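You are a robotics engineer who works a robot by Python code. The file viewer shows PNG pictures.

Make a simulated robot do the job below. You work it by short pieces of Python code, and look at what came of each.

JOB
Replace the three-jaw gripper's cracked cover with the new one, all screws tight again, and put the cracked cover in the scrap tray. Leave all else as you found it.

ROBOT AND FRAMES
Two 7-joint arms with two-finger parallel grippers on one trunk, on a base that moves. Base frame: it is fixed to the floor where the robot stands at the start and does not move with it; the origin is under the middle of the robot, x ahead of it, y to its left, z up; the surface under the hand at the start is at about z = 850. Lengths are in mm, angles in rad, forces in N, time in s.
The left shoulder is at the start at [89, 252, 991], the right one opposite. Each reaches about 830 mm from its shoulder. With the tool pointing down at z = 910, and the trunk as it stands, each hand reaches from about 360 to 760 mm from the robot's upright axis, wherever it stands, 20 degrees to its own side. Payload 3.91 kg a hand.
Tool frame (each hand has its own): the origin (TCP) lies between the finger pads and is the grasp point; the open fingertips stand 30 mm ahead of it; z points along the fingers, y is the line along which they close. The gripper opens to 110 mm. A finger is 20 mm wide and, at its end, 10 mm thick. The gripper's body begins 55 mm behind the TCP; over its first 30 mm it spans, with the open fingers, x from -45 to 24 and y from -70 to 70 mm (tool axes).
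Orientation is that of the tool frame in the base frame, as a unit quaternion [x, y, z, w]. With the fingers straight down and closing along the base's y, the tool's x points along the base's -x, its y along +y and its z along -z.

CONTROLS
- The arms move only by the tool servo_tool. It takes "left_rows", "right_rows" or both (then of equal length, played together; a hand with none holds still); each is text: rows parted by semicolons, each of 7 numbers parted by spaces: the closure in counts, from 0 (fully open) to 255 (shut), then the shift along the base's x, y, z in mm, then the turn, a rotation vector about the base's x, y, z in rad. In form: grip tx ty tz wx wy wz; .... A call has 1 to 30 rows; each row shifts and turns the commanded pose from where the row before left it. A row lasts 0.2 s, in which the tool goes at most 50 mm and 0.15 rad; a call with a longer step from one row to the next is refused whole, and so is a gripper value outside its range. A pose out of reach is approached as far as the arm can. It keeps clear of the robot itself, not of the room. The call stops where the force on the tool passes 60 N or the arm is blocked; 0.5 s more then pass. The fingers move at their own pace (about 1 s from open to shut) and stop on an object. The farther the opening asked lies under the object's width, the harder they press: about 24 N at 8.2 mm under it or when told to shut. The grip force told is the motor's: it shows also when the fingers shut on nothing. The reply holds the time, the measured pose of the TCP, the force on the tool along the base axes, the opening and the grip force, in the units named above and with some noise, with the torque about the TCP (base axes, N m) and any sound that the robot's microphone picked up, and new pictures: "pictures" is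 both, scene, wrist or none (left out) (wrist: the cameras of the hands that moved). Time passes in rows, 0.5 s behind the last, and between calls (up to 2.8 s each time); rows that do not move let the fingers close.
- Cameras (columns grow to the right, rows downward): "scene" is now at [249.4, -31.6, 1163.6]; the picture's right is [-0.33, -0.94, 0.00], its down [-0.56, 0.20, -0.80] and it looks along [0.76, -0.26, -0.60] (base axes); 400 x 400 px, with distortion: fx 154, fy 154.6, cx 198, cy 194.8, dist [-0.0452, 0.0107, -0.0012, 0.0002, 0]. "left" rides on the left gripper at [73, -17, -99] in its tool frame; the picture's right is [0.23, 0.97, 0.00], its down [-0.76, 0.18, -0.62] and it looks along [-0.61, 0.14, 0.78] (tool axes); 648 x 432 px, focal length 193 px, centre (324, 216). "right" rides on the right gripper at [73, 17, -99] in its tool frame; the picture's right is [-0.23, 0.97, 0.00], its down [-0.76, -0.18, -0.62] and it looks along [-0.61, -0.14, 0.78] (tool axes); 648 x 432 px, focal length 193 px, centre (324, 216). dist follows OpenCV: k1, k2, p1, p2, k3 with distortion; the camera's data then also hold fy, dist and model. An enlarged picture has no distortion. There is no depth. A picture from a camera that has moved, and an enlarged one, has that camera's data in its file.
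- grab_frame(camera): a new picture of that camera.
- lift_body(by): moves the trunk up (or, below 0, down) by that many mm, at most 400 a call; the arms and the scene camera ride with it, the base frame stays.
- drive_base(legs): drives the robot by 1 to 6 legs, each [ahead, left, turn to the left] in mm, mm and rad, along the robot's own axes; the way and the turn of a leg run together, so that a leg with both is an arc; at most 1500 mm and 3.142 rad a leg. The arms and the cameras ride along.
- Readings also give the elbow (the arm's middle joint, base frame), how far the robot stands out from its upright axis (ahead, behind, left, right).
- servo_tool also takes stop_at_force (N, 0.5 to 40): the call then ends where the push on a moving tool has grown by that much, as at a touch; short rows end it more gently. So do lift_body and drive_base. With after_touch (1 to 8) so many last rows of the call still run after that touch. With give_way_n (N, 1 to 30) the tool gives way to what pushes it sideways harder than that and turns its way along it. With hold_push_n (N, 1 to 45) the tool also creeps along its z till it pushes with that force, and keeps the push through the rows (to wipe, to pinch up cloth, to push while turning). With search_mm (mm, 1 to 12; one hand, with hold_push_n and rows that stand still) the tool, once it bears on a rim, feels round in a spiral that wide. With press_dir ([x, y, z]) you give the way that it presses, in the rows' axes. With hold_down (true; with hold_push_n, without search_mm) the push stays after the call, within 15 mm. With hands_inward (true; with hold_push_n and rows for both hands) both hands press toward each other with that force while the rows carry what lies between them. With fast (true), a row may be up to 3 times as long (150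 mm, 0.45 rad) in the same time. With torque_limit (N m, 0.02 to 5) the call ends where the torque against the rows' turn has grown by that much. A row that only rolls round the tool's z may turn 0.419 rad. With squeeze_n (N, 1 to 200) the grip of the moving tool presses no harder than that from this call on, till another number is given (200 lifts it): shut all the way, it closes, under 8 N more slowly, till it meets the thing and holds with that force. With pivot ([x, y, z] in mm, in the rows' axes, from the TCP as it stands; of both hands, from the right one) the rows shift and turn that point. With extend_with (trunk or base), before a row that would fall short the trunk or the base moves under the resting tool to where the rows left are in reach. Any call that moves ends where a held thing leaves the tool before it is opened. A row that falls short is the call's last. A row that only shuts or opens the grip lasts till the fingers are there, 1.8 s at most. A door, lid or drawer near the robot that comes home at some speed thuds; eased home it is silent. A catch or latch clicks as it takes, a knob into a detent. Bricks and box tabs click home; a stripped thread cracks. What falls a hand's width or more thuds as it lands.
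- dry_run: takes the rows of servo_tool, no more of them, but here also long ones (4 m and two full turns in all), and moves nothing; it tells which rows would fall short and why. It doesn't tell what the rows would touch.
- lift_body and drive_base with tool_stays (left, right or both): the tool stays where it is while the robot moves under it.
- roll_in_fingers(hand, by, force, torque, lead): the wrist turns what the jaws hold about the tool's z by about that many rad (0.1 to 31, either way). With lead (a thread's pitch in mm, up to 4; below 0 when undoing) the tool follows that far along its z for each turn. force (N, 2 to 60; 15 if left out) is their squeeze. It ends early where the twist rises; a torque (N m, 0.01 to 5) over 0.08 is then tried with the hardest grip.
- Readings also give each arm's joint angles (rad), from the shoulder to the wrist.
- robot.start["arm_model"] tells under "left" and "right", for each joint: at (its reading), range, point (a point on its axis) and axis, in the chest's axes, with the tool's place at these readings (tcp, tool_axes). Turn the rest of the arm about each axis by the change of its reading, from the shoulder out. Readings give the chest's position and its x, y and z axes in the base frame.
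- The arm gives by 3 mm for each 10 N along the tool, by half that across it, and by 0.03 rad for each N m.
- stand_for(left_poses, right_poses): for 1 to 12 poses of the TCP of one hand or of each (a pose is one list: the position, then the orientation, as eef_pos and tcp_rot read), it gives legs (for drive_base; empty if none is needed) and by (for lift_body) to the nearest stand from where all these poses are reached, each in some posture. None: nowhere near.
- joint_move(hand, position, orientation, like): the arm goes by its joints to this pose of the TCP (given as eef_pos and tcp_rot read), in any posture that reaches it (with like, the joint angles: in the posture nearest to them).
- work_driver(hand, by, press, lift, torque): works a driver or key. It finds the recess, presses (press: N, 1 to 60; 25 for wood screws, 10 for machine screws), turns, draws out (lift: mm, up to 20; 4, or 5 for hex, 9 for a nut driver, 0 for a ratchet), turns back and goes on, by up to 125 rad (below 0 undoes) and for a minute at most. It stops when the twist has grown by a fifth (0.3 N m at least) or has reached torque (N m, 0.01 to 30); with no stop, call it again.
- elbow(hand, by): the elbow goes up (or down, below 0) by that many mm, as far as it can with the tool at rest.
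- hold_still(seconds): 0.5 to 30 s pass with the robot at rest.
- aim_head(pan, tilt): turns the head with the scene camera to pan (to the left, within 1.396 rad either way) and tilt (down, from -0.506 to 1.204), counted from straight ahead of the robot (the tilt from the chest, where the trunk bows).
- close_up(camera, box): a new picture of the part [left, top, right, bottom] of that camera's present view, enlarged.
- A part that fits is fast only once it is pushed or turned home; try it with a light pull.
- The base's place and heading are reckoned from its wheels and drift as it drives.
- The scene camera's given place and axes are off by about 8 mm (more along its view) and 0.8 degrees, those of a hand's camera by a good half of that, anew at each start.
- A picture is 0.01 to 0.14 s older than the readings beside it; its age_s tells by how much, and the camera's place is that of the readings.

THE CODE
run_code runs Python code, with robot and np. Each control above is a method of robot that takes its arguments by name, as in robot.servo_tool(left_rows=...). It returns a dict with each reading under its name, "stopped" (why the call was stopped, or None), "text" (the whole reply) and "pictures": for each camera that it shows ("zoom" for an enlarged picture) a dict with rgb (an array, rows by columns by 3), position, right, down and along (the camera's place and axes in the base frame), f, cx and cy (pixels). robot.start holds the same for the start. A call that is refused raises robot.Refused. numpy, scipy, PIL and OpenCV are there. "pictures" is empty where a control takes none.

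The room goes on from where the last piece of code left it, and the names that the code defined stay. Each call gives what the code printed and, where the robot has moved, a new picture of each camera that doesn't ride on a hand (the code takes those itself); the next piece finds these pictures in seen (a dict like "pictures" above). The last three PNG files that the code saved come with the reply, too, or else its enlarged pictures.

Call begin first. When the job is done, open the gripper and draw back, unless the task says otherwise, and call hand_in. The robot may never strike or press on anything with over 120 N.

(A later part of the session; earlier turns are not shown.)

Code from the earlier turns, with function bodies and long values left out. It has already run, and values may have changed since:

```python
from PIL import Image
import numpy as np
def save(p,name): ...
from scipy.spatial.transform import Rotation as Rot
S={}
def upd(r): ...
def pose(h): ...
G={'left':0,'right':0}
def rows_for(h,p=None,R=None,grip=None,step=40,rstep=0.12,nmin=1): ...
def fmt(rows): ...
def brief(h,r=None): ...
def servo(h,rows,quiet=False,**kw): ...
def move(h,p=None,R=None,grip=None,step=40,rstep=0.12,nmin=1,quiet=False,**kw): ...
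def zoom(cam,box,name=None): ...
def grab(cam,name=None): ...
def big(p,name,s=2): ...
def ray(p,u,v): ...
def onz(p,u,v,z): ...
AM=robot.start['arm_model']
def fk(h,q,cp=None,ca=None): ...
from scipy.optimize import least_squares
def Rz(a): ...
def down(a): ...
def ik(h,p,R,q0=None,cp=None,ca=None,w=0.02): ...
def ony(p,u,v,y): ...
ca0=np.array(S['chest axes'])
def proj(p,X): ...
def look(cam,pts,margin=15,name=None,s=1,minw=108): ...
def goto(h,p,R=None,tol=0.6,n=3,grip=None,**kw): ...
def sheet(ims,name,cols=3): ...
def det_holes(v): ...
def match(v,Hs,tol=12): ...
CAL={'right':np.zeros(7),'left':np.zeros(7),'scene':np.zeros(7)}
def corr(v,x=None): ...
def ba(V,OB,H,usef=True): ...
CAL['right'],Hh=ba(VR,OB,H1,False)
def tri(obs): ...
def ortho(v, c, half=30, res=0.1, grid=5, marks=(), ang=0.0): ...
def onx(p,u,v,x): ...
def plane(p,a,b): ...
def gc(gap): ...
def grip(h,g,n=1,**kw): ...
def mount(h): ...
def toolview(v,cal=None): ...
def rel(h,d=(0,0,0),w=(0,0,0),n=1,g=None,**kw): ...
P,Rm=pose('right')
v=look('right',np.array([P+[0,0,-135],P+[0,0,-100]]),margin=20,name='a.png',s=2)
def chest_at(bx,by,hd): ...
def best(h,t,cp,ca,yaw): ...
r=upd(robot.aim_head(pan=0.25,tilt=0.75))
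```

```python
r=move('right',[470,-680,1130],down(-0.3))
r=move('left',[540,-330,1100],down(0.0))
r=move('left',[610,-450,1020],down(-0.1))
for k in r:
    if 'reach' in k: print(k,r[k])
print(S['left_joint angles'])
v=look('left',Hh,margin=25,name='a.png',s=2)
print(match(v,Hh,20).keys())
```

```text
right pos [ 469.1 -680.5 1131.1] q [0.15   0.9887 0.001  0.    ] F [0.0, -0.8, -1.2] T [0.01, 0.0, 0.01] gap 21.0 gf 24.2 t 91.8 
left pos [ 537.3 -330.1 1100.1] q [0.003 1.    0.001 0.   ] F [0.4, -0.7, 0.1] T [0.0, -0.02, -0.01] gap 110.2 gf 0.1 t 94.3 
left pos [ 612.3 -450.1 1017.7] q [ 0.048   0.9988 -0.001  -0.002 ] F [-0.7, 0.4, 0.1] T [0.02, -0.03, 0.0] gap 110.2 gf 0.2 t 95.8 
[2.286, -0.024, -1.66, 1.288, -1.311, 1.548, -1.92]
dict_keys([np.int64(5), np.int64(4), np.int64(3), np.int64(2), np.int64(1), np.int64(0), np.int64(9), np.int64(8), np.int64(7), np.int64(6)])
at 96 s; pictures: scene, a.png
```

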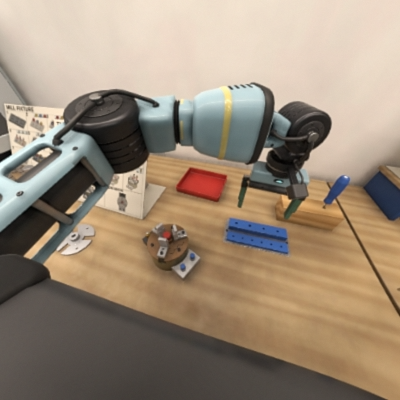

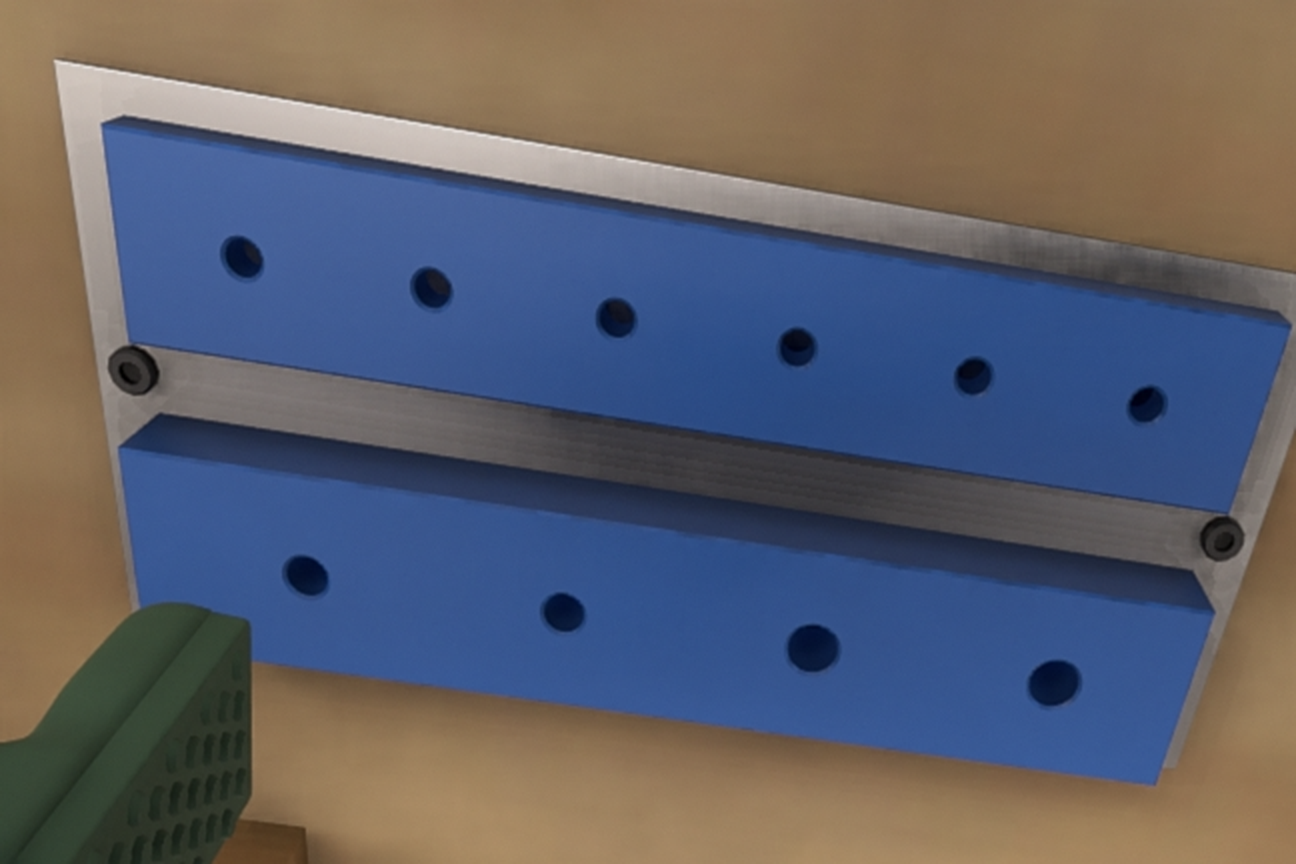

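```python
CMD={}
def sync(h): CMD[h]=pose(h)
def cmove(h,p=None,R=None,g=None,step=40,rstep=0.12,nmin=1,quiet=False,**kw):
    # move relative to the tracked commanded pose
    p0,R0=CMD[h]; p=p0 if p is None else np.array(p,float); R=R0 if R is None else R
    d=p-p0; w=(R*R0.inv()).as_rotvec()
    n=max(nmin,int(np.ceil(np.linalg.norm(d)/step)),int(np.ceil(np.linalg.norm(w)/rstep)))
    g=G[h] if g is None else g
    rows=[[g,*(d/n),*(w/n)]]*n
    bad=False
    for i in range(0,n,30):
        r=servo(h,rows[i:i+30],quiet=True,**kw)
        for k in r:
            if 'out of reach' in k: print('  !!',k,r[k]); bad=True
        if r['stopped'] or bad: break
    if r['stopped'] or bad: sync(h)
    else: CMD[h]=(p,R)
    if not quiet: brief(h,r)
    return r
sync('left')
LOG=[]
def rec(h,pts,margin=25):
    upd(robot.hold_still(seconds=0.5))
    v=look(h,pts,margin=margin); v['cmd']=CMD[h]; v['tcp']=pose(h); v['q']=S[h+'_joint angles']; return v
LOG.append(rec('left',Hh))
base=CMD['left'][0].copy()
seq=[([630,-470,980],-0.1),([630,-470,950],-0.1),([630,-468,950],-0.1),([632,-468,950],-0.1),([632,-468,948],-0.1),([631,-469,948],-0.1),([630,-470,950],-0.1),([630,-470,980],-0.1),
     ([660,-430,980],-0.1),([600,-490,970],-0.1),([630,-470,970],-0.7),([630,-470,970],0.6),([625,-455,970],1.3),([615,-455,970],2.0),([605,-460,970],2.7),([600,-470,970],3.3),([600,-470,1030],3.3),([570,-430,1000],3.0),([615,-455,1000],1.6),([630,-470,980],-0.1)]
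for p,a in seq:
    r=cmove('left',p,down(a),quiet=True)
    if r['stopped']: print(r['stopped']); break
    LOG.append(rec('left',Hh))
save(LOG[-6],'a.png')
for v in LOG:
    P,Rm=v['tcp']; print((P-v['cmd'][0]).round(1),((Rm*v['cmd'][1].inv()).as_rotvec()*1000).round(0),Rm.inv().apply(v['position']-P).round(1),len(match(v,Hh,20)))
```

```text
[-0.8  1.4  0.5] [-0. -4.  2.] [ 72.9 -16.8 -99.9] 10
[ 0.3 -0.6  3.1] [-2. -8. -4.] [ 74.3 -17.8 -98.2] 10
[-1.5  2.   4.5] [-2. -8. -4.] [ 73.6 -16.7 -99.2] 10
[-0.1  0.4  4.1] [-2. -6. -4.] [ 75.2 -17.5 -97.7] 10
[-0.1  1.1  3.2] [-2. -6. -4.] [ 73.3 -17.7 -99.4] 10
[-0.2  1.   2.3] [-2. -6. -4.] [  75.6  -17.4 -100. ] 10
[0.8 1.9 2.4] [-2. -6. -0.] [  75.7  -17.1 -100. ] 10
[0.  0.7 2.9] [-2. -6. -0.] [ 72.5 -17.5 -98.6] 10
[0.1 0.5 2.1] [-4. -6. -2.] [ 73.3 -17.4 -99.2] 10
[-0.6 -0.2  1.1] [-0. -6. -4.] [ 73.3 -15.8 -97.8] 10
[-3.3  1.3  1.9] [-0. -6. -4.] [ 73.4 -15.8 -97.4] 9
[-0.4 -0.8  4.3] [0. 0. 2.] [ 73.2 -16.2 -97.9] 9
[ 1.2 -0.4  2.2] [ 7. -2.  1.] [ 73.4 -15.1 -99.4] 8
[ 0.1 -0.6  1.8] [ 5. -4. -3.] [ 72.5 -17.9 -99.2] 8
[-0.7  1.2  1.7] [ 4. -0. -2.] [ 72.4 -17.  -99.5] 8
[-0.8 -0.3  2.2] [ 2.  2. -4.] [ 72.8 -18.7 -98.7] 10
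[-0.6  1.4  2. ] [-0.  6. -4.] [ 72.6 -17.5 -97.9] 10
[0.1 0.5 1.4] [-0.  6. -4.] [ 74.1 -19.1 -98.2] 10
[0.2 0.9 3.1] [-0. -0.  4.] [ 73.5 -16.7 -97.3] 10
[-1.6  1.1  1.8] [1. 4. 5.] [ 73.3 -17.9 -98.7] 8
[ 1.  -0.4  3.4] [ 6. -4. -2.] [ 73.1 -17.6 -98.5] 10
at 131 s; pictures: scene, a.png
```

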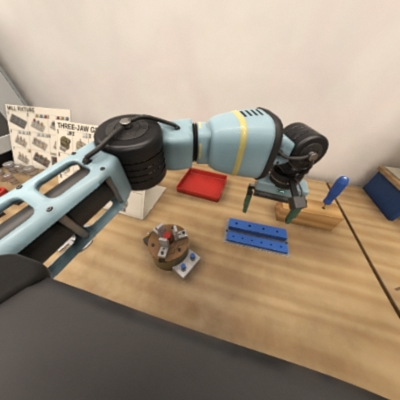

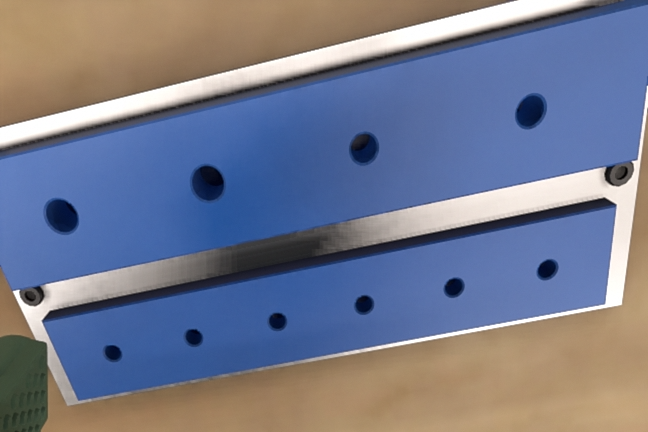

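```python
CP={'right':np.array([73.4,16.8,-98.8]),'left':np.array([73.4,-16.8,-98.8])}
def toolR(v):
    A=np.array([v['right'],v['down'],v['along']]).T
    return Rot.from_matrix(A@mount(v['cam']).T)
OL=[match(v,Hh,20) for v in LOG]
def variant(v,mode):
    w=dict(v); Rt=toolR(v); h=v['cam']
    if mode=='tcp': w['position']=v['tcp'][0]+Rt.apply(CP[h])
    if mode=='cmd': w['position']=v['cmd'][0]+Rt.apply(CP[h])
    if mode=='avg': w['position']=(v['tcp'][0]+Rt.apply(CP[h])+v['position'])/2
    return w
def ba2(V,OB,H,verbose=False):
    def f(x):
        cal=np.r_[x[:6],0]; P=x[6:].reshape(-1,3); e=[]
        for v,o in zip(V,OB):
            w=corr(v,cal); js=list(o); U=np.array([o[j] for j in js])
            dist=(P[js]-w['position'])@w['along']
            e.append(((proj(w,P[js])-U)*dist[:,None]/w['f']).ravel())
        return np.r_[np.concatenate(e),cal[:3]*0.01,cal[3:6]*5]
    s=least_squares(f,np.r_[np.zeros(6),H.ravel()],x_scale='jac'); e=f(s.x)[:-6]
    i=0; M=[]
    for o in OB:
        ee=e[i:i+2*len(o)].reshape(-1,2); i+=2*len(o); M.append(ee.mean(0))
    print('rms',e.std().round(3)); 
    if verbose: print(np.round(M,2).T)
    return np.r_[s.x[:6],0],s.x[6:].reshape(-1,3)
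for mode in('cam','tcp','avg','cmd'):
    cal,H2=ba2([variant(v,mode) for v in LOG],OL,Hh,True); print(mode,cal.round(4),H2[[0,5,6,9]].round(1),np.linalg.norm(H2[0]-H2[5]).round(2))
```

```text
rms 0.778
[[-0.33  0.8  -0.73  0.97  0.1  -0.6  -0.53  1.4   0.69 -0.52 -0.88 -0.74
  -0.52  0.25 -0.39  0.35  0.17  0.24 -0.45 -0.46  0.81]
 [-0.43  0.57  0.13  1.21 -1.31  1.56  1.52 -0.56 -0.54  0.06 -0.03 -1.54
  -0.63  0.11 -0.92  0.07 -0.19  1.41 -0.42  0.06 -0.58]]
cam [ 3.83800e-01  9.60320e+00 -1.32064e+01  1.45000e-02 -4.70000e-03
 -1.20000e-03  0.00000e+00] [[ 600.1 -393.7  880.8]
 [ 597.1 -543.4  880.8]
 [ 647.8 -399.6  890.9]
 [ 645.1 -534.3  890.8]] 149.75
rms 0.518
[[-0.5   0.13 -0.31  0.78 -0.7  -0.53 -0.47  0.24  0.3   0.73 -0.01  0.19
   1.11 -0.42  0.24 -0.4   0.48 -0.52  0.89 -1.08 -0.17]
 [ 0.6  -0.69  0.35 -0.66 -0.58  0.1   0.06  0.59 -0.05  0.72 -0.06 -0.58
  -0.23  0.51  0.14  0.29  0.49 -0.1  -0.17 -0.48 -0.33]]
tcp [ 1.42800e-01 -1.25494e+01  1.11347e+01  7.60000e-03 -6.60000e-03
 -3.80000e-03  0.00000e+00] [[ 600.  -394.   847.9]
 [ 597.3 -544.3  847.9]
 [ 648.  -399.7  857.6]
 [ 645.5 -535.1  857.9]] 150.27
rms 0.482
[[-0.41  0.46 -0.53  0.88 -0.3  -0.56 -0.5   0.82  0.49  0.11 -0.45 -0.27
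   0.29 -0.08 -0.08 -0.02  0.32 -0.14  0.22 -0.77  0.32]
 [ 0.09 -0.05  0.24  0.28 -0.95  0.82  0.79  0.01 -0.29  0.39 -0.04 -1.06
  -0.43  0.31 -0.39  0.18  0.15  0.66 -0.3  -0.21 -0.45]]
avg [ 0.2784 -1.3821 -1.1116  0.0111 -0.0057 -0.0026  0.    ] [[ 600.  -393.9  864.4]
 [ 597.2 -543.8  864.5]
 [ 647.9 -399.7  874.4]
 [ 645.3 -534.7  874.4]] 150.01
rms 0.717
[[ 0.03 -1.35  1.2   0.41 -0.24 -0.19  0.62  0.21  0.07  0.44  0.79 -0.86
  -0.37 -1.06 -0.33  0.38 -0.47 -0.43  1.34  0.32 -0.84]
 [-0.27  0.15 -0.2  -0.28 -0.3  -0.26  0.87  0.78  0.51 -0.49 -2.22 -0.1
   0.25 -0.63  0.59 -0.03 -0.02  0.1  -0.32  0.64  1.16]]
cmd [-5.23900e-01  4.53559e+01 -5.43754e+01  2.53000e-02  4.00000e-04
 -1.37000e-02  0.00000e+00] [[ 599.7 -395.   932. ]
 [ 598.7 -544.8  932.6]
 [ 647.5 -400.   941.2]
 [ 646.6 -535.   942.5]] 149.77
at 131 s; pictures: none, as the robot has not moved
```

```python
cal,H2=ba2([variant(v,'avg') for v in LOG],OL,Hh)
CAL['left']=cal
def shift_from(v,o,H):
    # camera position that best explains the observed points, orientation kept from the reading
    w=corr(v); A=np.zeros((3,3)); b=np.zeros(3)
    for j,u in o.items():
        d=ray(w,*u)[1]; M=np.eye(3)-np.outer(d,d); A+=M; b+=M@H[j]
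    C=np.linalg.solve(A,b); return C-w['position']
np.set_printoptions(suppress=True,linewidth=160)
for v,o in zip(LOG,OL):
    s=shift_from(v,o,H2); Rt=toolR(v); tcp=v['position']+s-Rt.apply(CP['left'])
    print(v['cmd'][0],'true-cmd',(tcp-v['cmd'][0]).round(2),'true-tcp',(tcp-v['tcp'][0]).round(2),'true-cam',s.round(2))
```

```text
rms 0.482
[ 612.3 -450.1 1017.7] true-cmd [-0.33  0.68  0.83] true-tcp [ 0.47 -0.72  0.33] true-cam [-0.07 -0.1  -0.68]
[ 630. -470.  980.] true-cmd [-0.2  -0.71  1.94] true-tcp [-0.5  -0.11 -1.16] true-cam [ 0.72  1.1  -0.32]
[ 630. -470.  950.] true-cmd [-1.21  1.6   4.09] true-tcp [ 0.29 -0.4  -0.41] true-cam [ 0.69 -0.54 -0.61]
[ 630. -468.  950.] true-cmd [-0.78  0.96  3.12] true-tcp [-0.68  0.56 -0.98] true-cam [1.29 1.28 0.19]
[ 632. -468.  950.] true-cmd [-0.81  0.18  3.14] true-tcp [-0.71 -0.92 -0.06] true-cam [-0.82  0.11 -0.73]
[ 632. -468.  948.] true-cmd [-0.59  0.3   3.05] true-tcp [-0.39 -0.7   0.75] true-cam [ 2.03 -0.23 -0.35]
[ 631. -469.  948.] true-cmd [0.37 1.26 3.17] true-tcp [-0.43 -0.64  0.77] true-cam [ 1.97 -0.17 -0.34]
[ 630. -470.  950.] true-cmd [0.39 0.86 2.6 ] true-tcp [ 0.39  0.16 -0.3 ] true-cam [-0.44  1.47 -0.1 ]
[ 630. -470.  980.] true-cmd [-0.31  0.57  2.67] true-tcp [-0.41  0.07  0.57] true-cam [-0.48  0.8   0.13]
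[ 660. -430.  980.] true-cmd [-0.24  0.25  0.88] true-tcp [ 0.36  0.45 -0.22] true-cam [ 0.2  -0.16  0.83]
[ 600. -490.  970.] true-cmd [-3.34  1.2   1.65] true-tcp [-0.04 -0.1  -0.25] true-cam [-0.29 -0.88  1.03]
[ 630. -470.  970.] true-cmd [-1.03 -0.45  3.26] true-tcp [-0.63  0.35 -1.04] true-cam [-1.15 -0.05 -0.1 ]
[ 630. -470.  970.] true-cmd [0.24 0.09 2.42] true-tcp [-0.96  0.49  0.22] true-cam [-0.03 -0.68 -0.29]
[ 625. -455.  970.] true-cmd [ 0.89 -0.14  2.28] true-tcp [0.79 0.46 0.48] true-cam [-0.6  -0.04  0.09]
[ 615. -455.  970.] true-cmd [-0.53  1.56  1.93] true-tcp [0.17 0.36 0.23] true-cam [ 0.35 -0.77 -0.62]
[ 605. -460.  970.] true-cmd [-0.68  0.82  2.28] true-tcp [0.12 1.12 0.08] true-cam [-0.34 -1.02  0.24]
[ 600. -470.  970.] true-cmd [-0.88  1.56  2.  ] true-tcp [-0.28  0.16 -0.  ] true-cam [ 0.52 -0.75  1.06]
[ 600. -470. 1030.] true-cmd [-0.19  1.85  1.77] true-tcp [-0.29  1.35  0.37] true-cam [-0.65 -1.44  1.05]
[ 570. -430. 1000.] true-cmd [0.46 0.64 2.37] true-tcp [ 0.26 -0.26 -0.73] true-cam [ 0.28 -0.08  0.69]
[ 615. -455. 1000.] true-cmd [-0.14  1.27  1.74] true-tcp [ 1.46  0.17 -0.06] true-cam [ 0.12 -0.12 -0.02]
[ 630. -470.  980.] true-cmd [ 0.67 -0.66  2.78] true-tcp [-0.33 -0.26 -0.62] true-cam [-0.4   0.84 -0.12]
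at 131 s; pictures: none, as the robot has not moved
```

```python
cmove('left',[560,-380,1000],down(0.0))
FT=[]
for gap in(110,50,12):
    grip('left',gc(gap)); upd(robot.hold_still(seconds=0.5)); g=S['left_finger_gap']
    P,Rm=pose('left')
    for s in((1,-1) if gap>20 else (0,)):
        z=look('left',np.array([P+Rm.apply([0,s*g/2,30])]),margin=5); z['gap']=g; FT.append(z)
for i,z in enumerate(FT): print(z['gap'],z['f'])
sheet([z['rgb'] for z in FT],'a.png')
big(FT[-1],'b.png')
```

```text
left pos [ 560.3 -379.1 1002.4] q [0.001 1.    0.001 0.005] F [-0.5, -0.6, 0.1] T [-0.01, 0.0, 0.03] gap 110.2 gf 0.0 t 132.2 
left pos [ 560.3 -379.1 1002.4] q [0.001 1.    0.001 0.004] F [0.2, -0.8, 0.2] T [-0.02, -0.01, 0.0] gap 110.2 gf 0.1 t 132.6 
left pos [ 560.4 -379.1 1002.3] q [0.001 1.    0.001 0.004] F [-0.5, -0.7, -0.3] T [0.0, 0.01, 0.0] gap 49.8 gf 0.0 t 134.1 
left pos [ 560.4 -379.2 1002.3] q [0.001 1.    0.001 0.004] F [-0.3, 0.2, -0.9] T [0.01, 0.0, 0.03] gap 12.7 gf 0.0 t 135.4 
110.2 1158.8
110.2 1158.8
49.8 1158.8
49.8 1158.8
12.7 1158.8
at 136 s; pictures: scene, a.png, b.png
```

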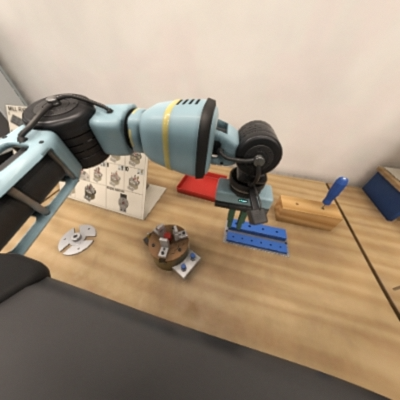

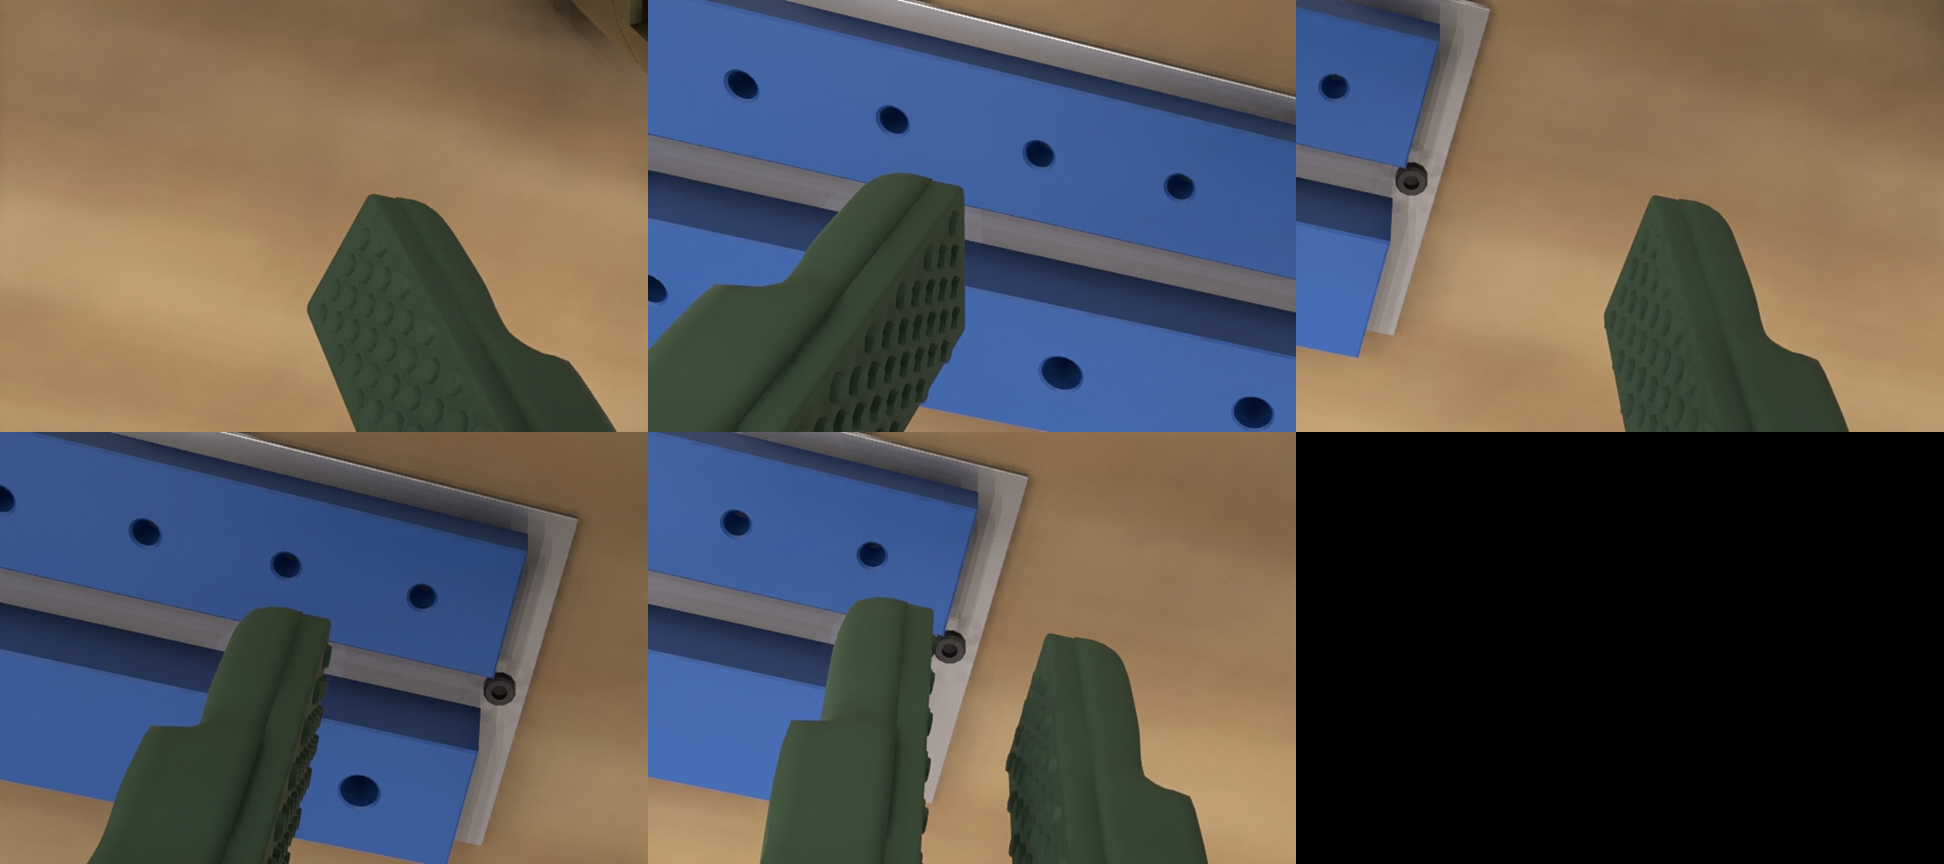

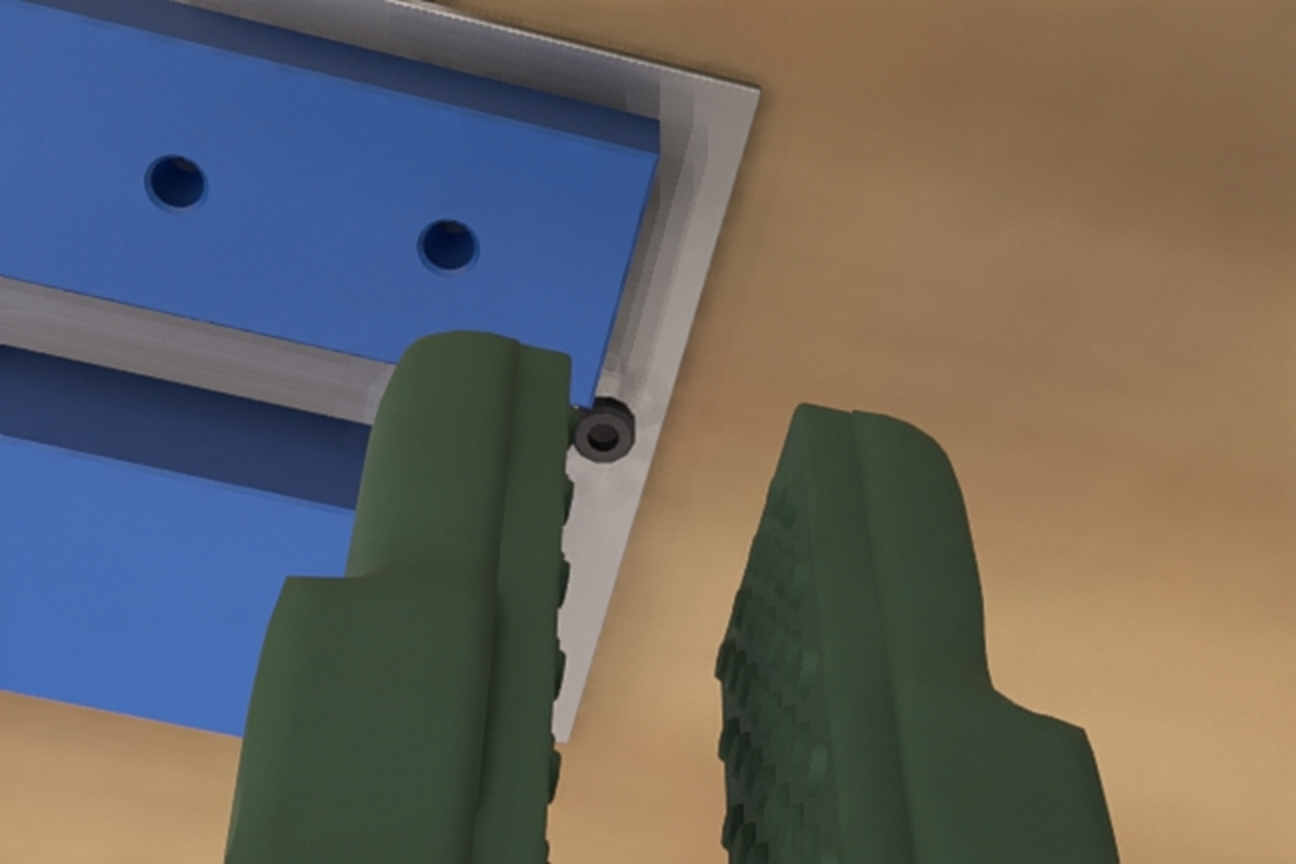

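```python
FO=[(0,1,1,371,193),(0,1,-1,306,309),(1,-1,1,316,187),(1,-1,-1,317,329),(2,1,1,357,195),(2,1,-1,308,317),(3,-1,1,331,188),(4,-1,1,285.5,177),(4,1,1,400.5,201)]
def ba3(V,OB,H,FT,FO,wf=3.0):
    def f(x):
        cal=np.r_[x[:6],0]; a,e_=x[6:8]; P=x[8:].reshape(-1,3); e=[]
        for v,o in zip(V,OB):
            w=corr(v,cal); js=list(o); U=np.array([o[j] for j in js])
            dist=(P[js]-w['position'])@w['along']
            ee=((proj(w,P[js])-U)*dist[:,None]/w['f']); m=ee.mean(0)
            e.append(np.r_[(ee-m).ravel()*3,m*1.5])
        for i,s,fx,u,vv in FO:
            tv=toolview(FT[i],cal); X=np.array([fx*a,s*(FT[i]['gap']/2+e_),30])
            e.append((proj(tv,X)[0]-[u,vv])*150/tv['f']*wf*2)
        return np.r_[np.concatenate(e),cal[:3]*0.3,cal[3:6]*100]
    s=least_squares(f,np.r_[np.zeros(6),10,0.5,H.ravel()],x_scale='jac'); e=f(s.x)
    print('finger res',(e[-6-2*len(FO):-6]/wf/2).round(2),'a,e',s.x[6:8].round(2))
    return np.r_[s.x[:6],0],s.x[8:].reshape(-1,3)
cal,H2=ba3([variant(v,'avg') for v in LOG],OL,Hh,FT,FO); print(cal.round(4)); print(H2.round(2))
CAL['left']=cal
```

```text
finger res [-0.09  0.01  0.   -0.07 -0.1   0.01 -0.11  0.09  0.03 -0.03 -0.01 -0.05 -0.01 -0.07  0.05  0.03 -0.1  -0.01] a,e [9.7  0.78]
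[-0.8782 -3.8728  1.0361  0.009  -0.0036  0.0021  0.    ]
[[ 600.12 -393.97  861.52]
 [ 599.45 -424.01  861.45]
 [ 598.82 -454.    861.29]
 [ 598.15 -483.98  861.38]
 [ 597.52 -513.97  861.35]
 [ 596.86 -543.95  861.35]
 [ 647.99 -399.9   871.45]
 [ 647.09 -444.91  871.13]
 [ 646.02 -490.01  871.36]
 [ 645.03 -535.03  871.26]]
at 136 s; pictures: none, as the robot has not moved
```

```python
HOLD=H2.copy()
CMD['left']=(CMD['left'][0]+[-0.3,0.7,2.3],CMD['left'][1])
grip('left',0)
cmove('left',[560,-330,1060],down(0))
C0=np.array([510,-212,915.])
ring=np.array([C0+[62*np.cos(t),62*np.sin(t),0] for t in np.linspace(0,6.28,9)]+[C0+[0,0,50]])
VG=[]
def rec2(h,pts,margin=10):
    v=rec(h,pts,margin); w=variant(v,'avg'); w['position']=0.35*np.array(v['position'])+0.65*variant(v,'tcp')['position']; return w
for a,off,zz_ in[(0,60,1040),(0,0,1030),(1.5,10,1030),(3.1,10,1030),(4.4,10,1030)]:
    p=C0+Rz(a).apply([off,0,0]); p[2]=zz_
    if a>3.0 or a>1:
        cmove('left',None,down(a-0.75),quiet=True)
    r=cmove('left',p,down(a))
    if r['stopped']: break
    VG.append(rec2('left',ring))
big(VG[0],'a.png'); sheet([v['rgb'] for v in VG[1:]],'b.png',2)
Image.fromarray(ortho(VG[0],C0,half=80,res=0.16,grid=10)).save('c.png')
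```

```text
left pos [ 560.5 -379.2 1002.2] q [0.001 1.    0.001 0.004] F [-0.5, 0.5, -0.3] T [-0.01, 0.0, 0.01] gap 110.2 gf 0.0 t 137.5 
left pos [ 560.2 -332.7 1062.1] q [0.001 1.    0.    0.004] F [0.9, -0.9, 0.4] T [0.04, 0.01, -0.01] gap 110.2 gf 0.0 t 138.4 
left pos [ 570.6 -212.5 1040.1] q [0.001 1.    0.    0.004] F [0.7, 1.2, -0.1] T [0.0, 0.03, -0.01] gap 110.2 gf 0.1 t 139.6 
left pos [ 511.6 -211.8 1032.4] q [0.    1.    0.001 0.005] F [0.4, 0.1, -0.1] T [0.03, 0.01, 0.04] gap 110.2 gf 0.2 t 140.9 
left pos [ 512.  -202.5 1031.2] q [-0.6811  0.7322  0.001  -0.002 ] F [-0.4, 1.5, 0.0] T [-0.01, 0.0, 0.02] gap 110.2 gf 0.1 t 144.9 
left pos [ 499.2 -213.  1030.5] q [ 0.9998 -0.022   0.      0.001 ] F [0.0, -0.1, -0.1] T [0.01, 0.02, -0.02] gap 110.2 gf 0.0 t 149.3 
left pos [ 508.4 -222.2 1031.3] q [0.8089 0.5879 0.     0.001 ] F [0.0, 0.5, -0.2] T [0.01, 0.03, -0.01] gap 110.2 gf 0.1 t 152.9
at 153 s; pictures: scene, a.png, b.png, c.png
```

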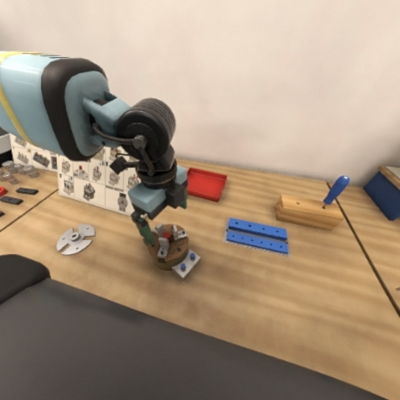

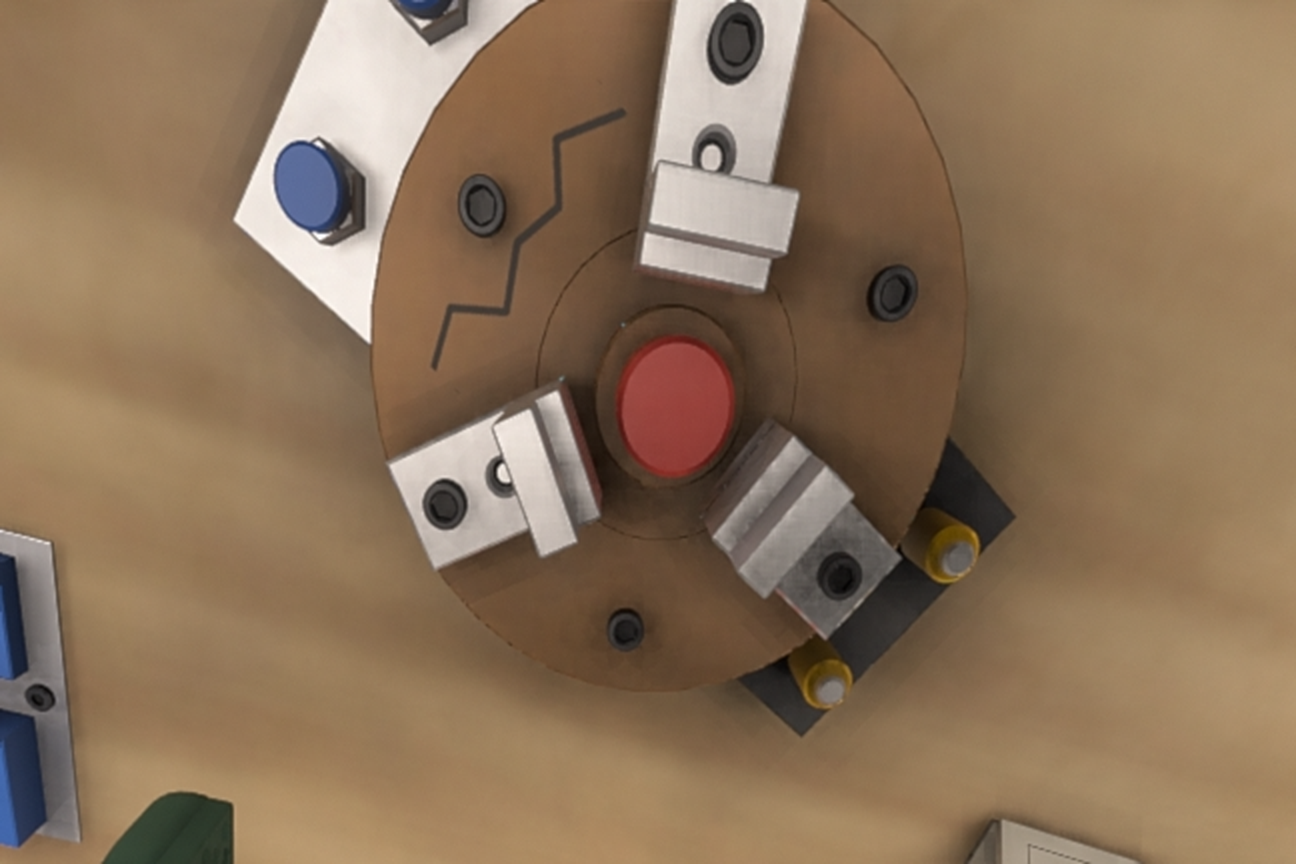

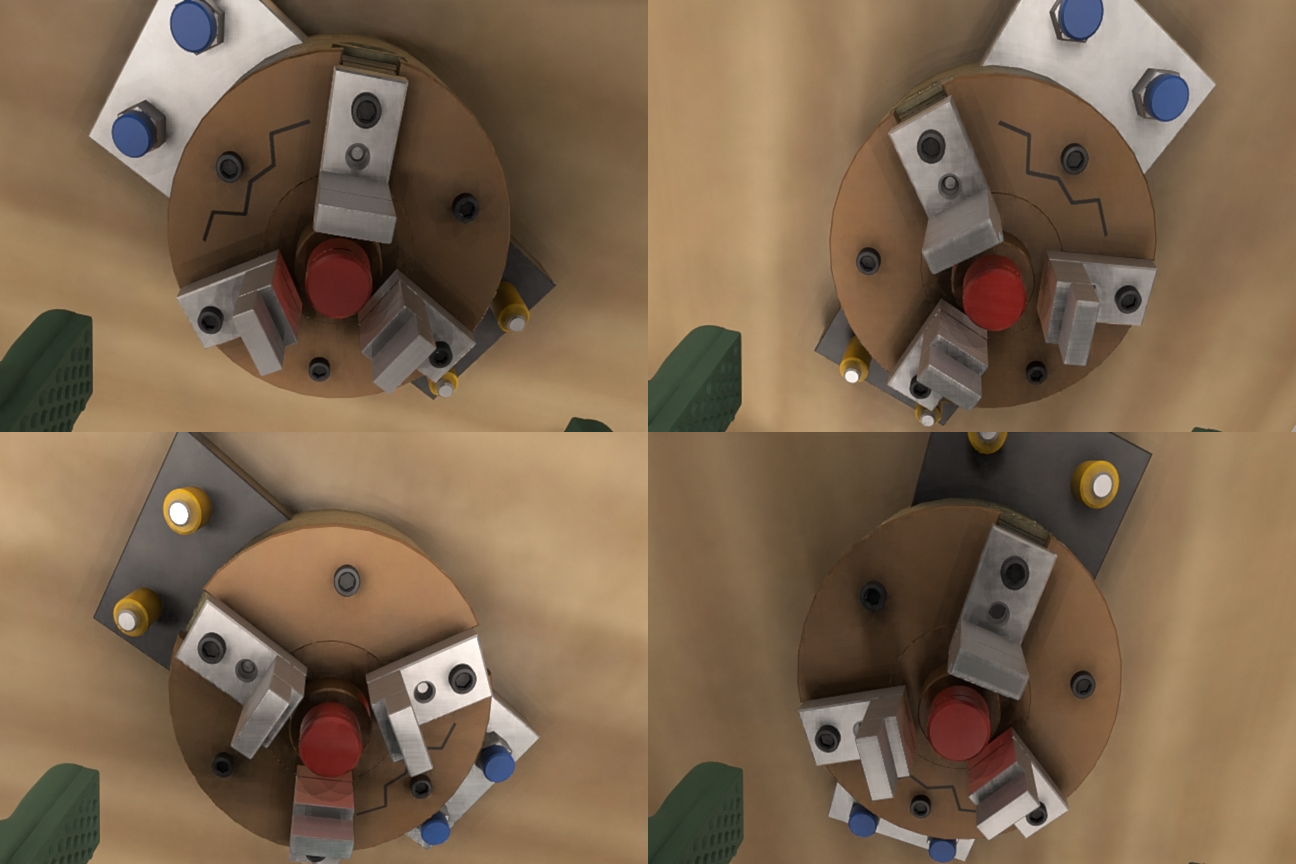

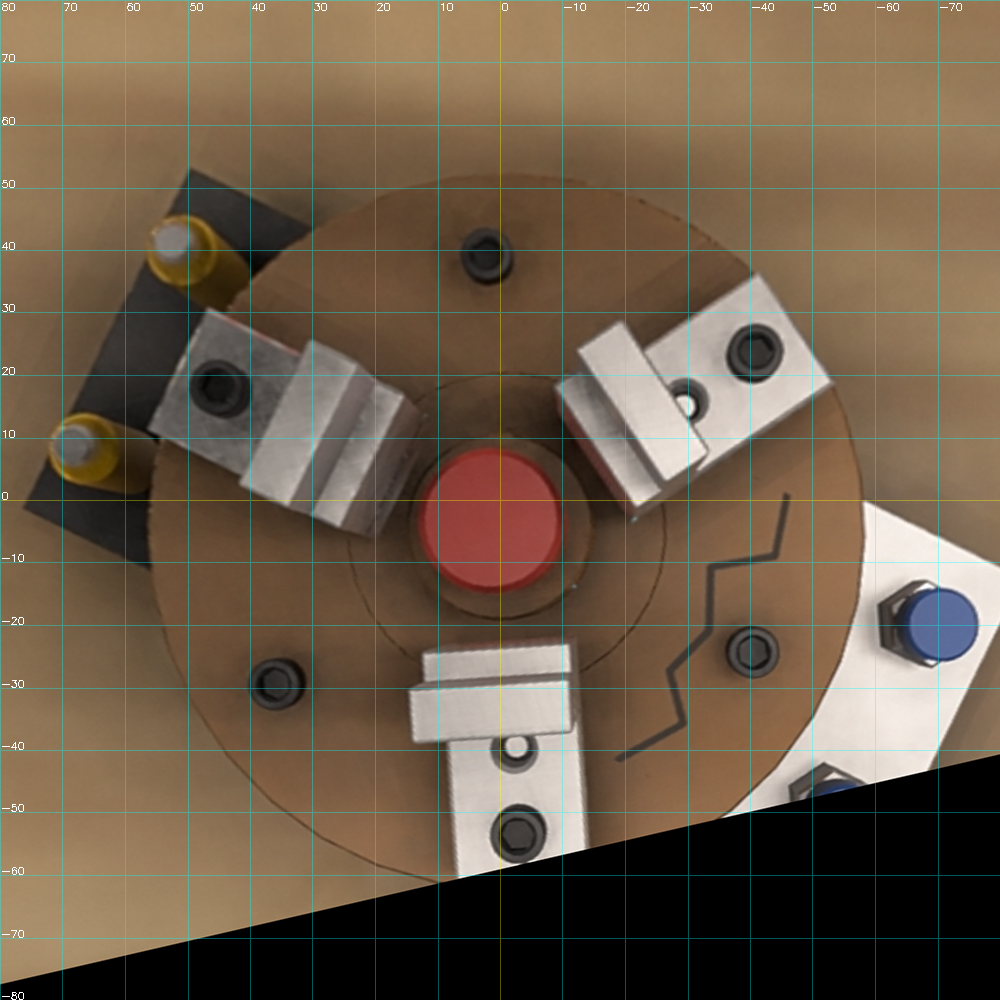

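```python
off=[(0,0),(0,0),(648,0),(0,432),(648,432)]
F={'SA':{0:(736,41),1:(366,109),2:(1128,299),4:(827,738)},
'SB':{0:(445,504),1:(210,319),2:(931,146),3:(462,679)},
'SC':{0:(841,575),3:(211,649),4:(1014,573)},
'a':{0:(625,630),1:(319,370),2:(868,261),3:(346,580),4:(1083,685)},
'b':{0:(893,293),1:(465,208),2:(1036,372),3:(223,765),4:(873,596)},
'c':{0:(481,205),1:(229,167),2:(1074,159),3:(420,788),4:(920,806)},
'cap':{0:(676,407),1:(339,284),2:(995,298),3:(331,745),4:(959,731)},
'crack1':{0:(434,369),1:(205,241),2:(999,122)},
'crack2':{0:(625,112),1:(309,121),2:(1107,235),3:(455,723)},
'Atop':{0:(782,260),1:(391,243),2:(1066,285)},
'Abase':{1:(334,66),2:(1143,325),4:(800,704)},
'Bbase':{0:(388,462),1:(178,296),2:(949,96),3:(492,694)},
'blue1':{0:(308,186),1:(132,133),2:(1081,17),3:(499,766),4:(942,849)},
'yel1':{0:(959,560),1:(518,324),2:(927,420),3:(126,621)},
'yel2':{0:(830,691),1:(446,389),2:(852,376),3:(178,513),4:(1102,485)},
'Bpin':{2:(950,183),3:(423,688)},
'Apin':{0:(711,156),1:(357,153)}}
PT={}
for k,o in F.items():
    X,e=tri([(VG[i],)+((u/2,v/2) if i==0 else (u-off[i][0],v-off[i][1])) for i,(u,v) in o.items()]); PT[k]=X; print(k,X.round(1),e)
cc=(PT['a']+PT['b']+PT['c'])/3; print(cc,(PT['SA']+PT['SB']+PT['SC'])/3)
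for k in PT:
    d=PT[k]-cc; print(k,np.hypot(*d[:2]).round(1),np.degrees(np.arctan2(d[1],d[0])).round(1))
```

```text
SA [ 460.1 -215.2  933.9] [1.18, 0.19, 0.67, 0.37]
SB [ 529.9 -249.8  935.2] [0.97, 0.2, 0.87, 0.65]
SC [ 524.7 -171.8  934.1] [0.76, 0.76, 0.77]
a [ 548.2 -209.4  920.2] [1.25, 0.15, 0.53, 0.74, 0.63]
b [ 481.2 -176.4  919.7] [1.14, 0.24, 0.55, 0.66, 0.57]
c [ 486.  -250.7  920.4] [1.39, 0.14, 0.73, 1.04, 0.82]
cap [ 505.2 -212.3  944.6] [0.99, 0.37, 0.47, 0.32, 0.5]
crack1 [ 511.1 -256.6  917.8] [0.96, 0.61, 0.5]
crack2 [ 479.4 -237.   917.7] [12.37, 12.66, 12.01, 36.34]
Atop [ 485.1 -206.8  942.9] [5.43, 8.28, 11.7]
Abase [ 452.4 -212.1  930.2] [13.53, 6.52, 7.82]
Bbase [ 526.3 -261.8  930.9] [0.89, 0.54, 1.01, 0.61]
blue1 [ 489.7 -286.1  895.2] [1.29, 0.48, 1.05, 0.37, 0.7]
yel1 [ 520.3 -138.4  904.6] [1.07, 0.61, 0.8, 0.51]
yel2 [ 554.5 -154.9  903.4] [1.41, 0.37, 0.57, 0.7, 0.75]
Bpin [ 523.7 -239.4  929.7] [0.45, 0.45]
Apin [ 471.9 -215.1  930.1] [0.69, 0.69]
[ 505.15157055 -212.18867817  920.10507461] [ 504.89241207 -212.26091021  934.37896525]
SA 45.2 -176.2
SB 45.0 -56.6
SC 44.9 64.2
a 43.1 3.7
b 43.0 123.8
c 43.0 -116.4
cap 0.2 -68.0
crack1 44.8 -82.4
crack2 35.8 -136.1
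Atop 20.8 164.8
Abase 52.8 179.9
Bbase 53.9 -66.9
blue1 75.5 -101.8
yel1 75.4 78.4
yel2 75.6 49.3
Bpin 32.9 -55.8
Apin 33.4 -174.9
at 153 s; pictures: none, as the robot has not moved
```

```python
GC=np.array([505.1,-212.2]); A0=np.radians(3.7)
def pol(r,deg,z): t=A0+np.radians(deg); return np.array([GC[0]+r*np.cos(t),GC[1]+r*np.sin(t),z])
FANG={'A':180,'B':-60,'C':60}; CANG={'a':0,'b':120,'c':-120}
SCR={**{k:pol(45,d,934.5) for k,d in FANG.items()},**{k:pol(43,d,920) for k,d in CANG.items()}}
cmove('left',[490,-120,1060],down(3.0))
cmove('left',[470,10,1040],down(1.5))
cmove('left',[500,20,980],down(0.2))
r=upd(robot.aim_head(pan=0.5,tilt=0.75))
ps=look('scene',np.array(list(SCR.values())+[pol(0,0,990)]),margin=8,name='a.png',s=2)
v=rec2('left',np.array(list(SCR.values())+[pol(0,0,990)]),12); big(v,'b.png')
print(proj(ps,np.array(list(SCR.values())))*2)
print(proj(corr(v),np.array(list(SCR.values())))*2)
```

```text
left pos [ 491.8 -121.  1061.4] q [ 0.9977 -0.068  -0.001   0.002 ] F [0.1, 1.0, -0.7] T [0.01, 0.04, 0.01] gap 110.2 gf 0.0 t 156.3 
left pos [ 472.    10.  1040.6] q [-0.6827  0.7307  0.002   0.001 ] F [0.5, -0.4, -0.6] T [0.0, -0.02, 0.02] gap 110.2 gf 0.1 t 159.4 
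left pos [503.2  16.9 981. ] q [-0.099   0.9951  0.      0.    ] F [-0.4, 0.1, -0.7] T [-0.01, -0.02, 0.03] gap 110.2 gf 0.0 t 162.0 
[[306.74965202 538.74572321]
 [579.6536936  354.55979065]
 [290.41681252 244.97030073]
 [463.49337408 267.93736284]
 [216.40449495 422.16544818]
 [501.85682577 541.53766718]]
[[-488.05488613 -354.6131786 ]
 [-400.42212777  134.06504744]
 [ 122.04689368  303.16414546]
 [  30.32898556  319.04779715]
 [  85.96156561   42.63409951]
 [-492.3885951  -188.51034442]]
at 164 s; pictures: scene, a.png, b.png
```

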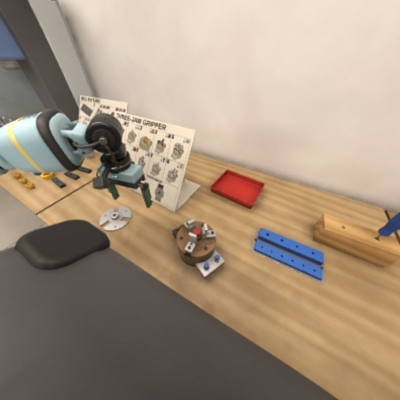

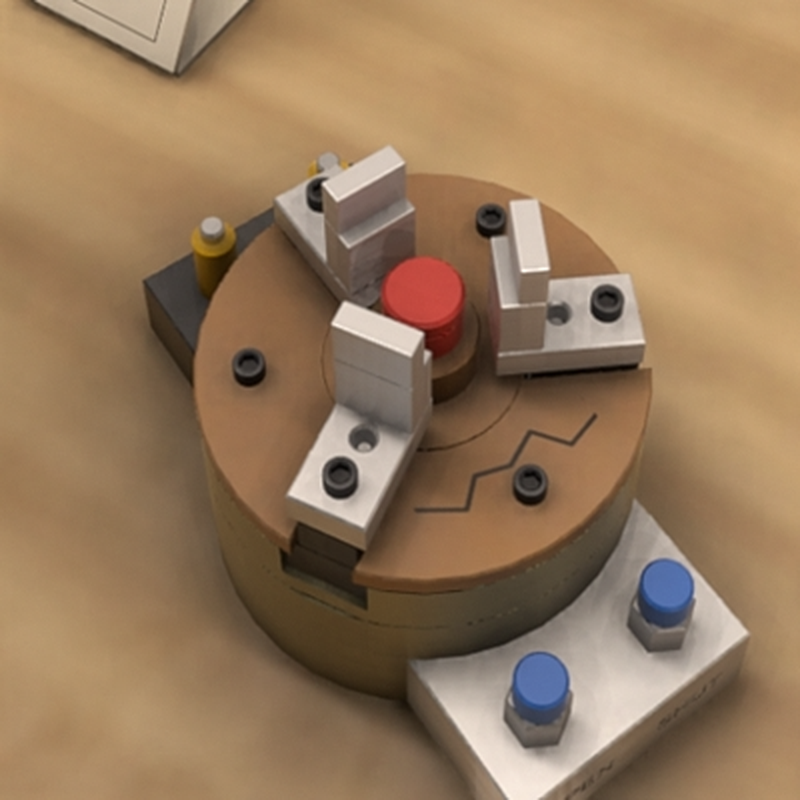

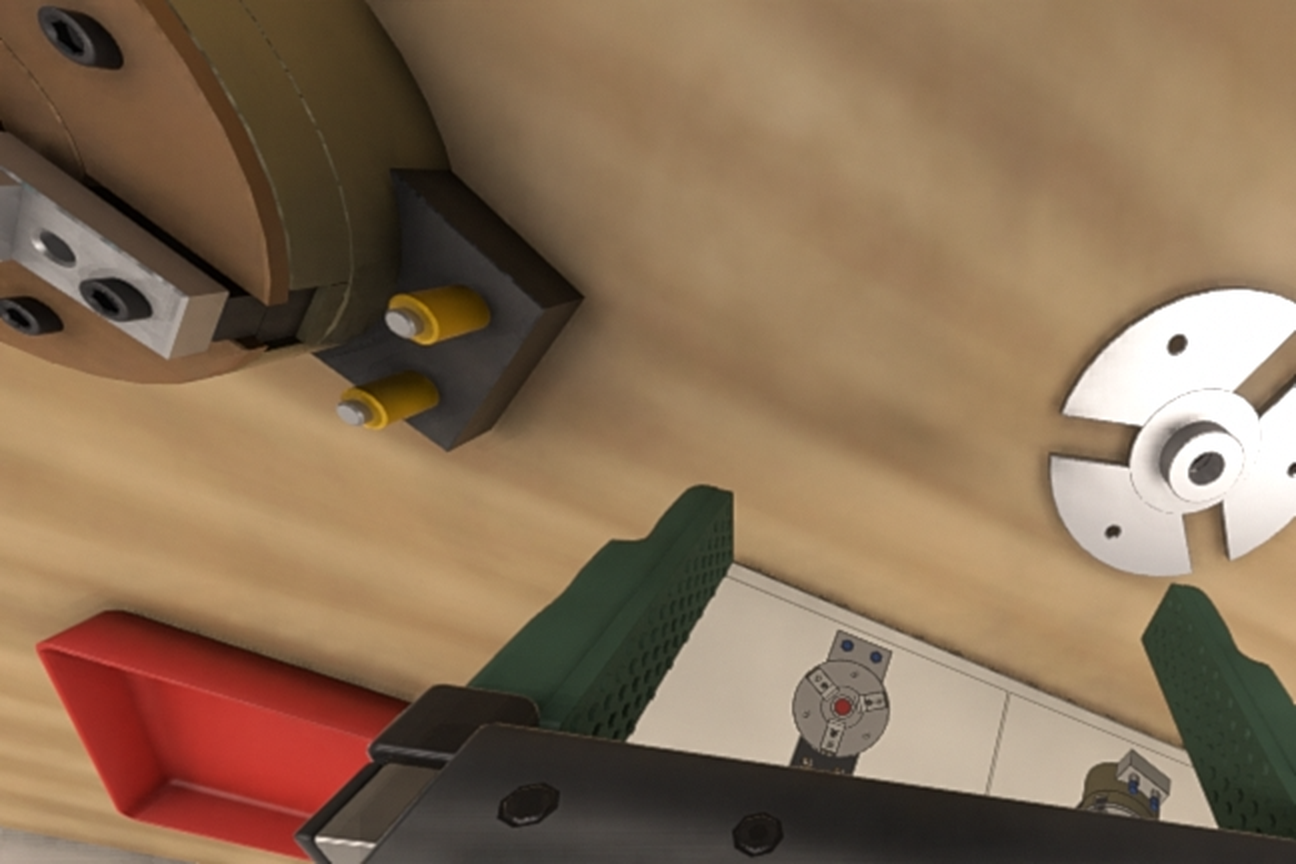

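```python
OBSR=down(-0.6)*Rot.from_rotvec([0,-0.35,0])
OBSP=np.array([500,-10,1000.])
print(robot.dry_run(left_rows=fmt(rows_for('left',OBSP,OBSR)))['text'])
cmove('left',OBSP,OBSR,g=200)
sync('right')
KL=135.
cmove('right',[520,-450,1150],down(-0.3))
t=SCR['B']+[0,0,KL+50]
print(robot.dry_run(right_rows=fmt(rows_for('right',t,down(-0.3))))['text'])
cmove('right',t,down(-0.3))
print(S['right_joint angles'])
pts=np.array(list(SCR.values())+[pol(0,0,990)])
ps=look('scene',pts,margin=8,name='a.png',s=2)
v=rec2('left',pts,12); big(v,'b.png')
```

```text
every row is in reach
left pos [ 500.6  -11.1 1002.5] q [ 0.2891  0.9414 -0.048   0.1671] F [-0.3, -0.1, -0.2] T [0.01, 0.02, 0.0] gap 23.7 gf 0.1 t 165.6 
right pos [ 518.1 -444.3 1148.4] q [ 0.15    0.9887  0.001  -0.001 ] F [0.2, -0.6, -1.4] T [0.04, -0.02, 0.01] gap 21.0 gf 23.7 t 167.4 
every row is in reach
right pos [ 532.7 -248.  1118.7] q [0.15   0.9887 0.001  0.    ] F [-0.1, 0.0, -0.6] T [-0.02, 0.0, 0.01] gap 21.0 gf 23.9 t 169.2 
[2.571, -0.143, -1.651, 1.314, -1.028, 1.56, -1.426]
at 170 s; pictures: scene, a.png, b.png
```

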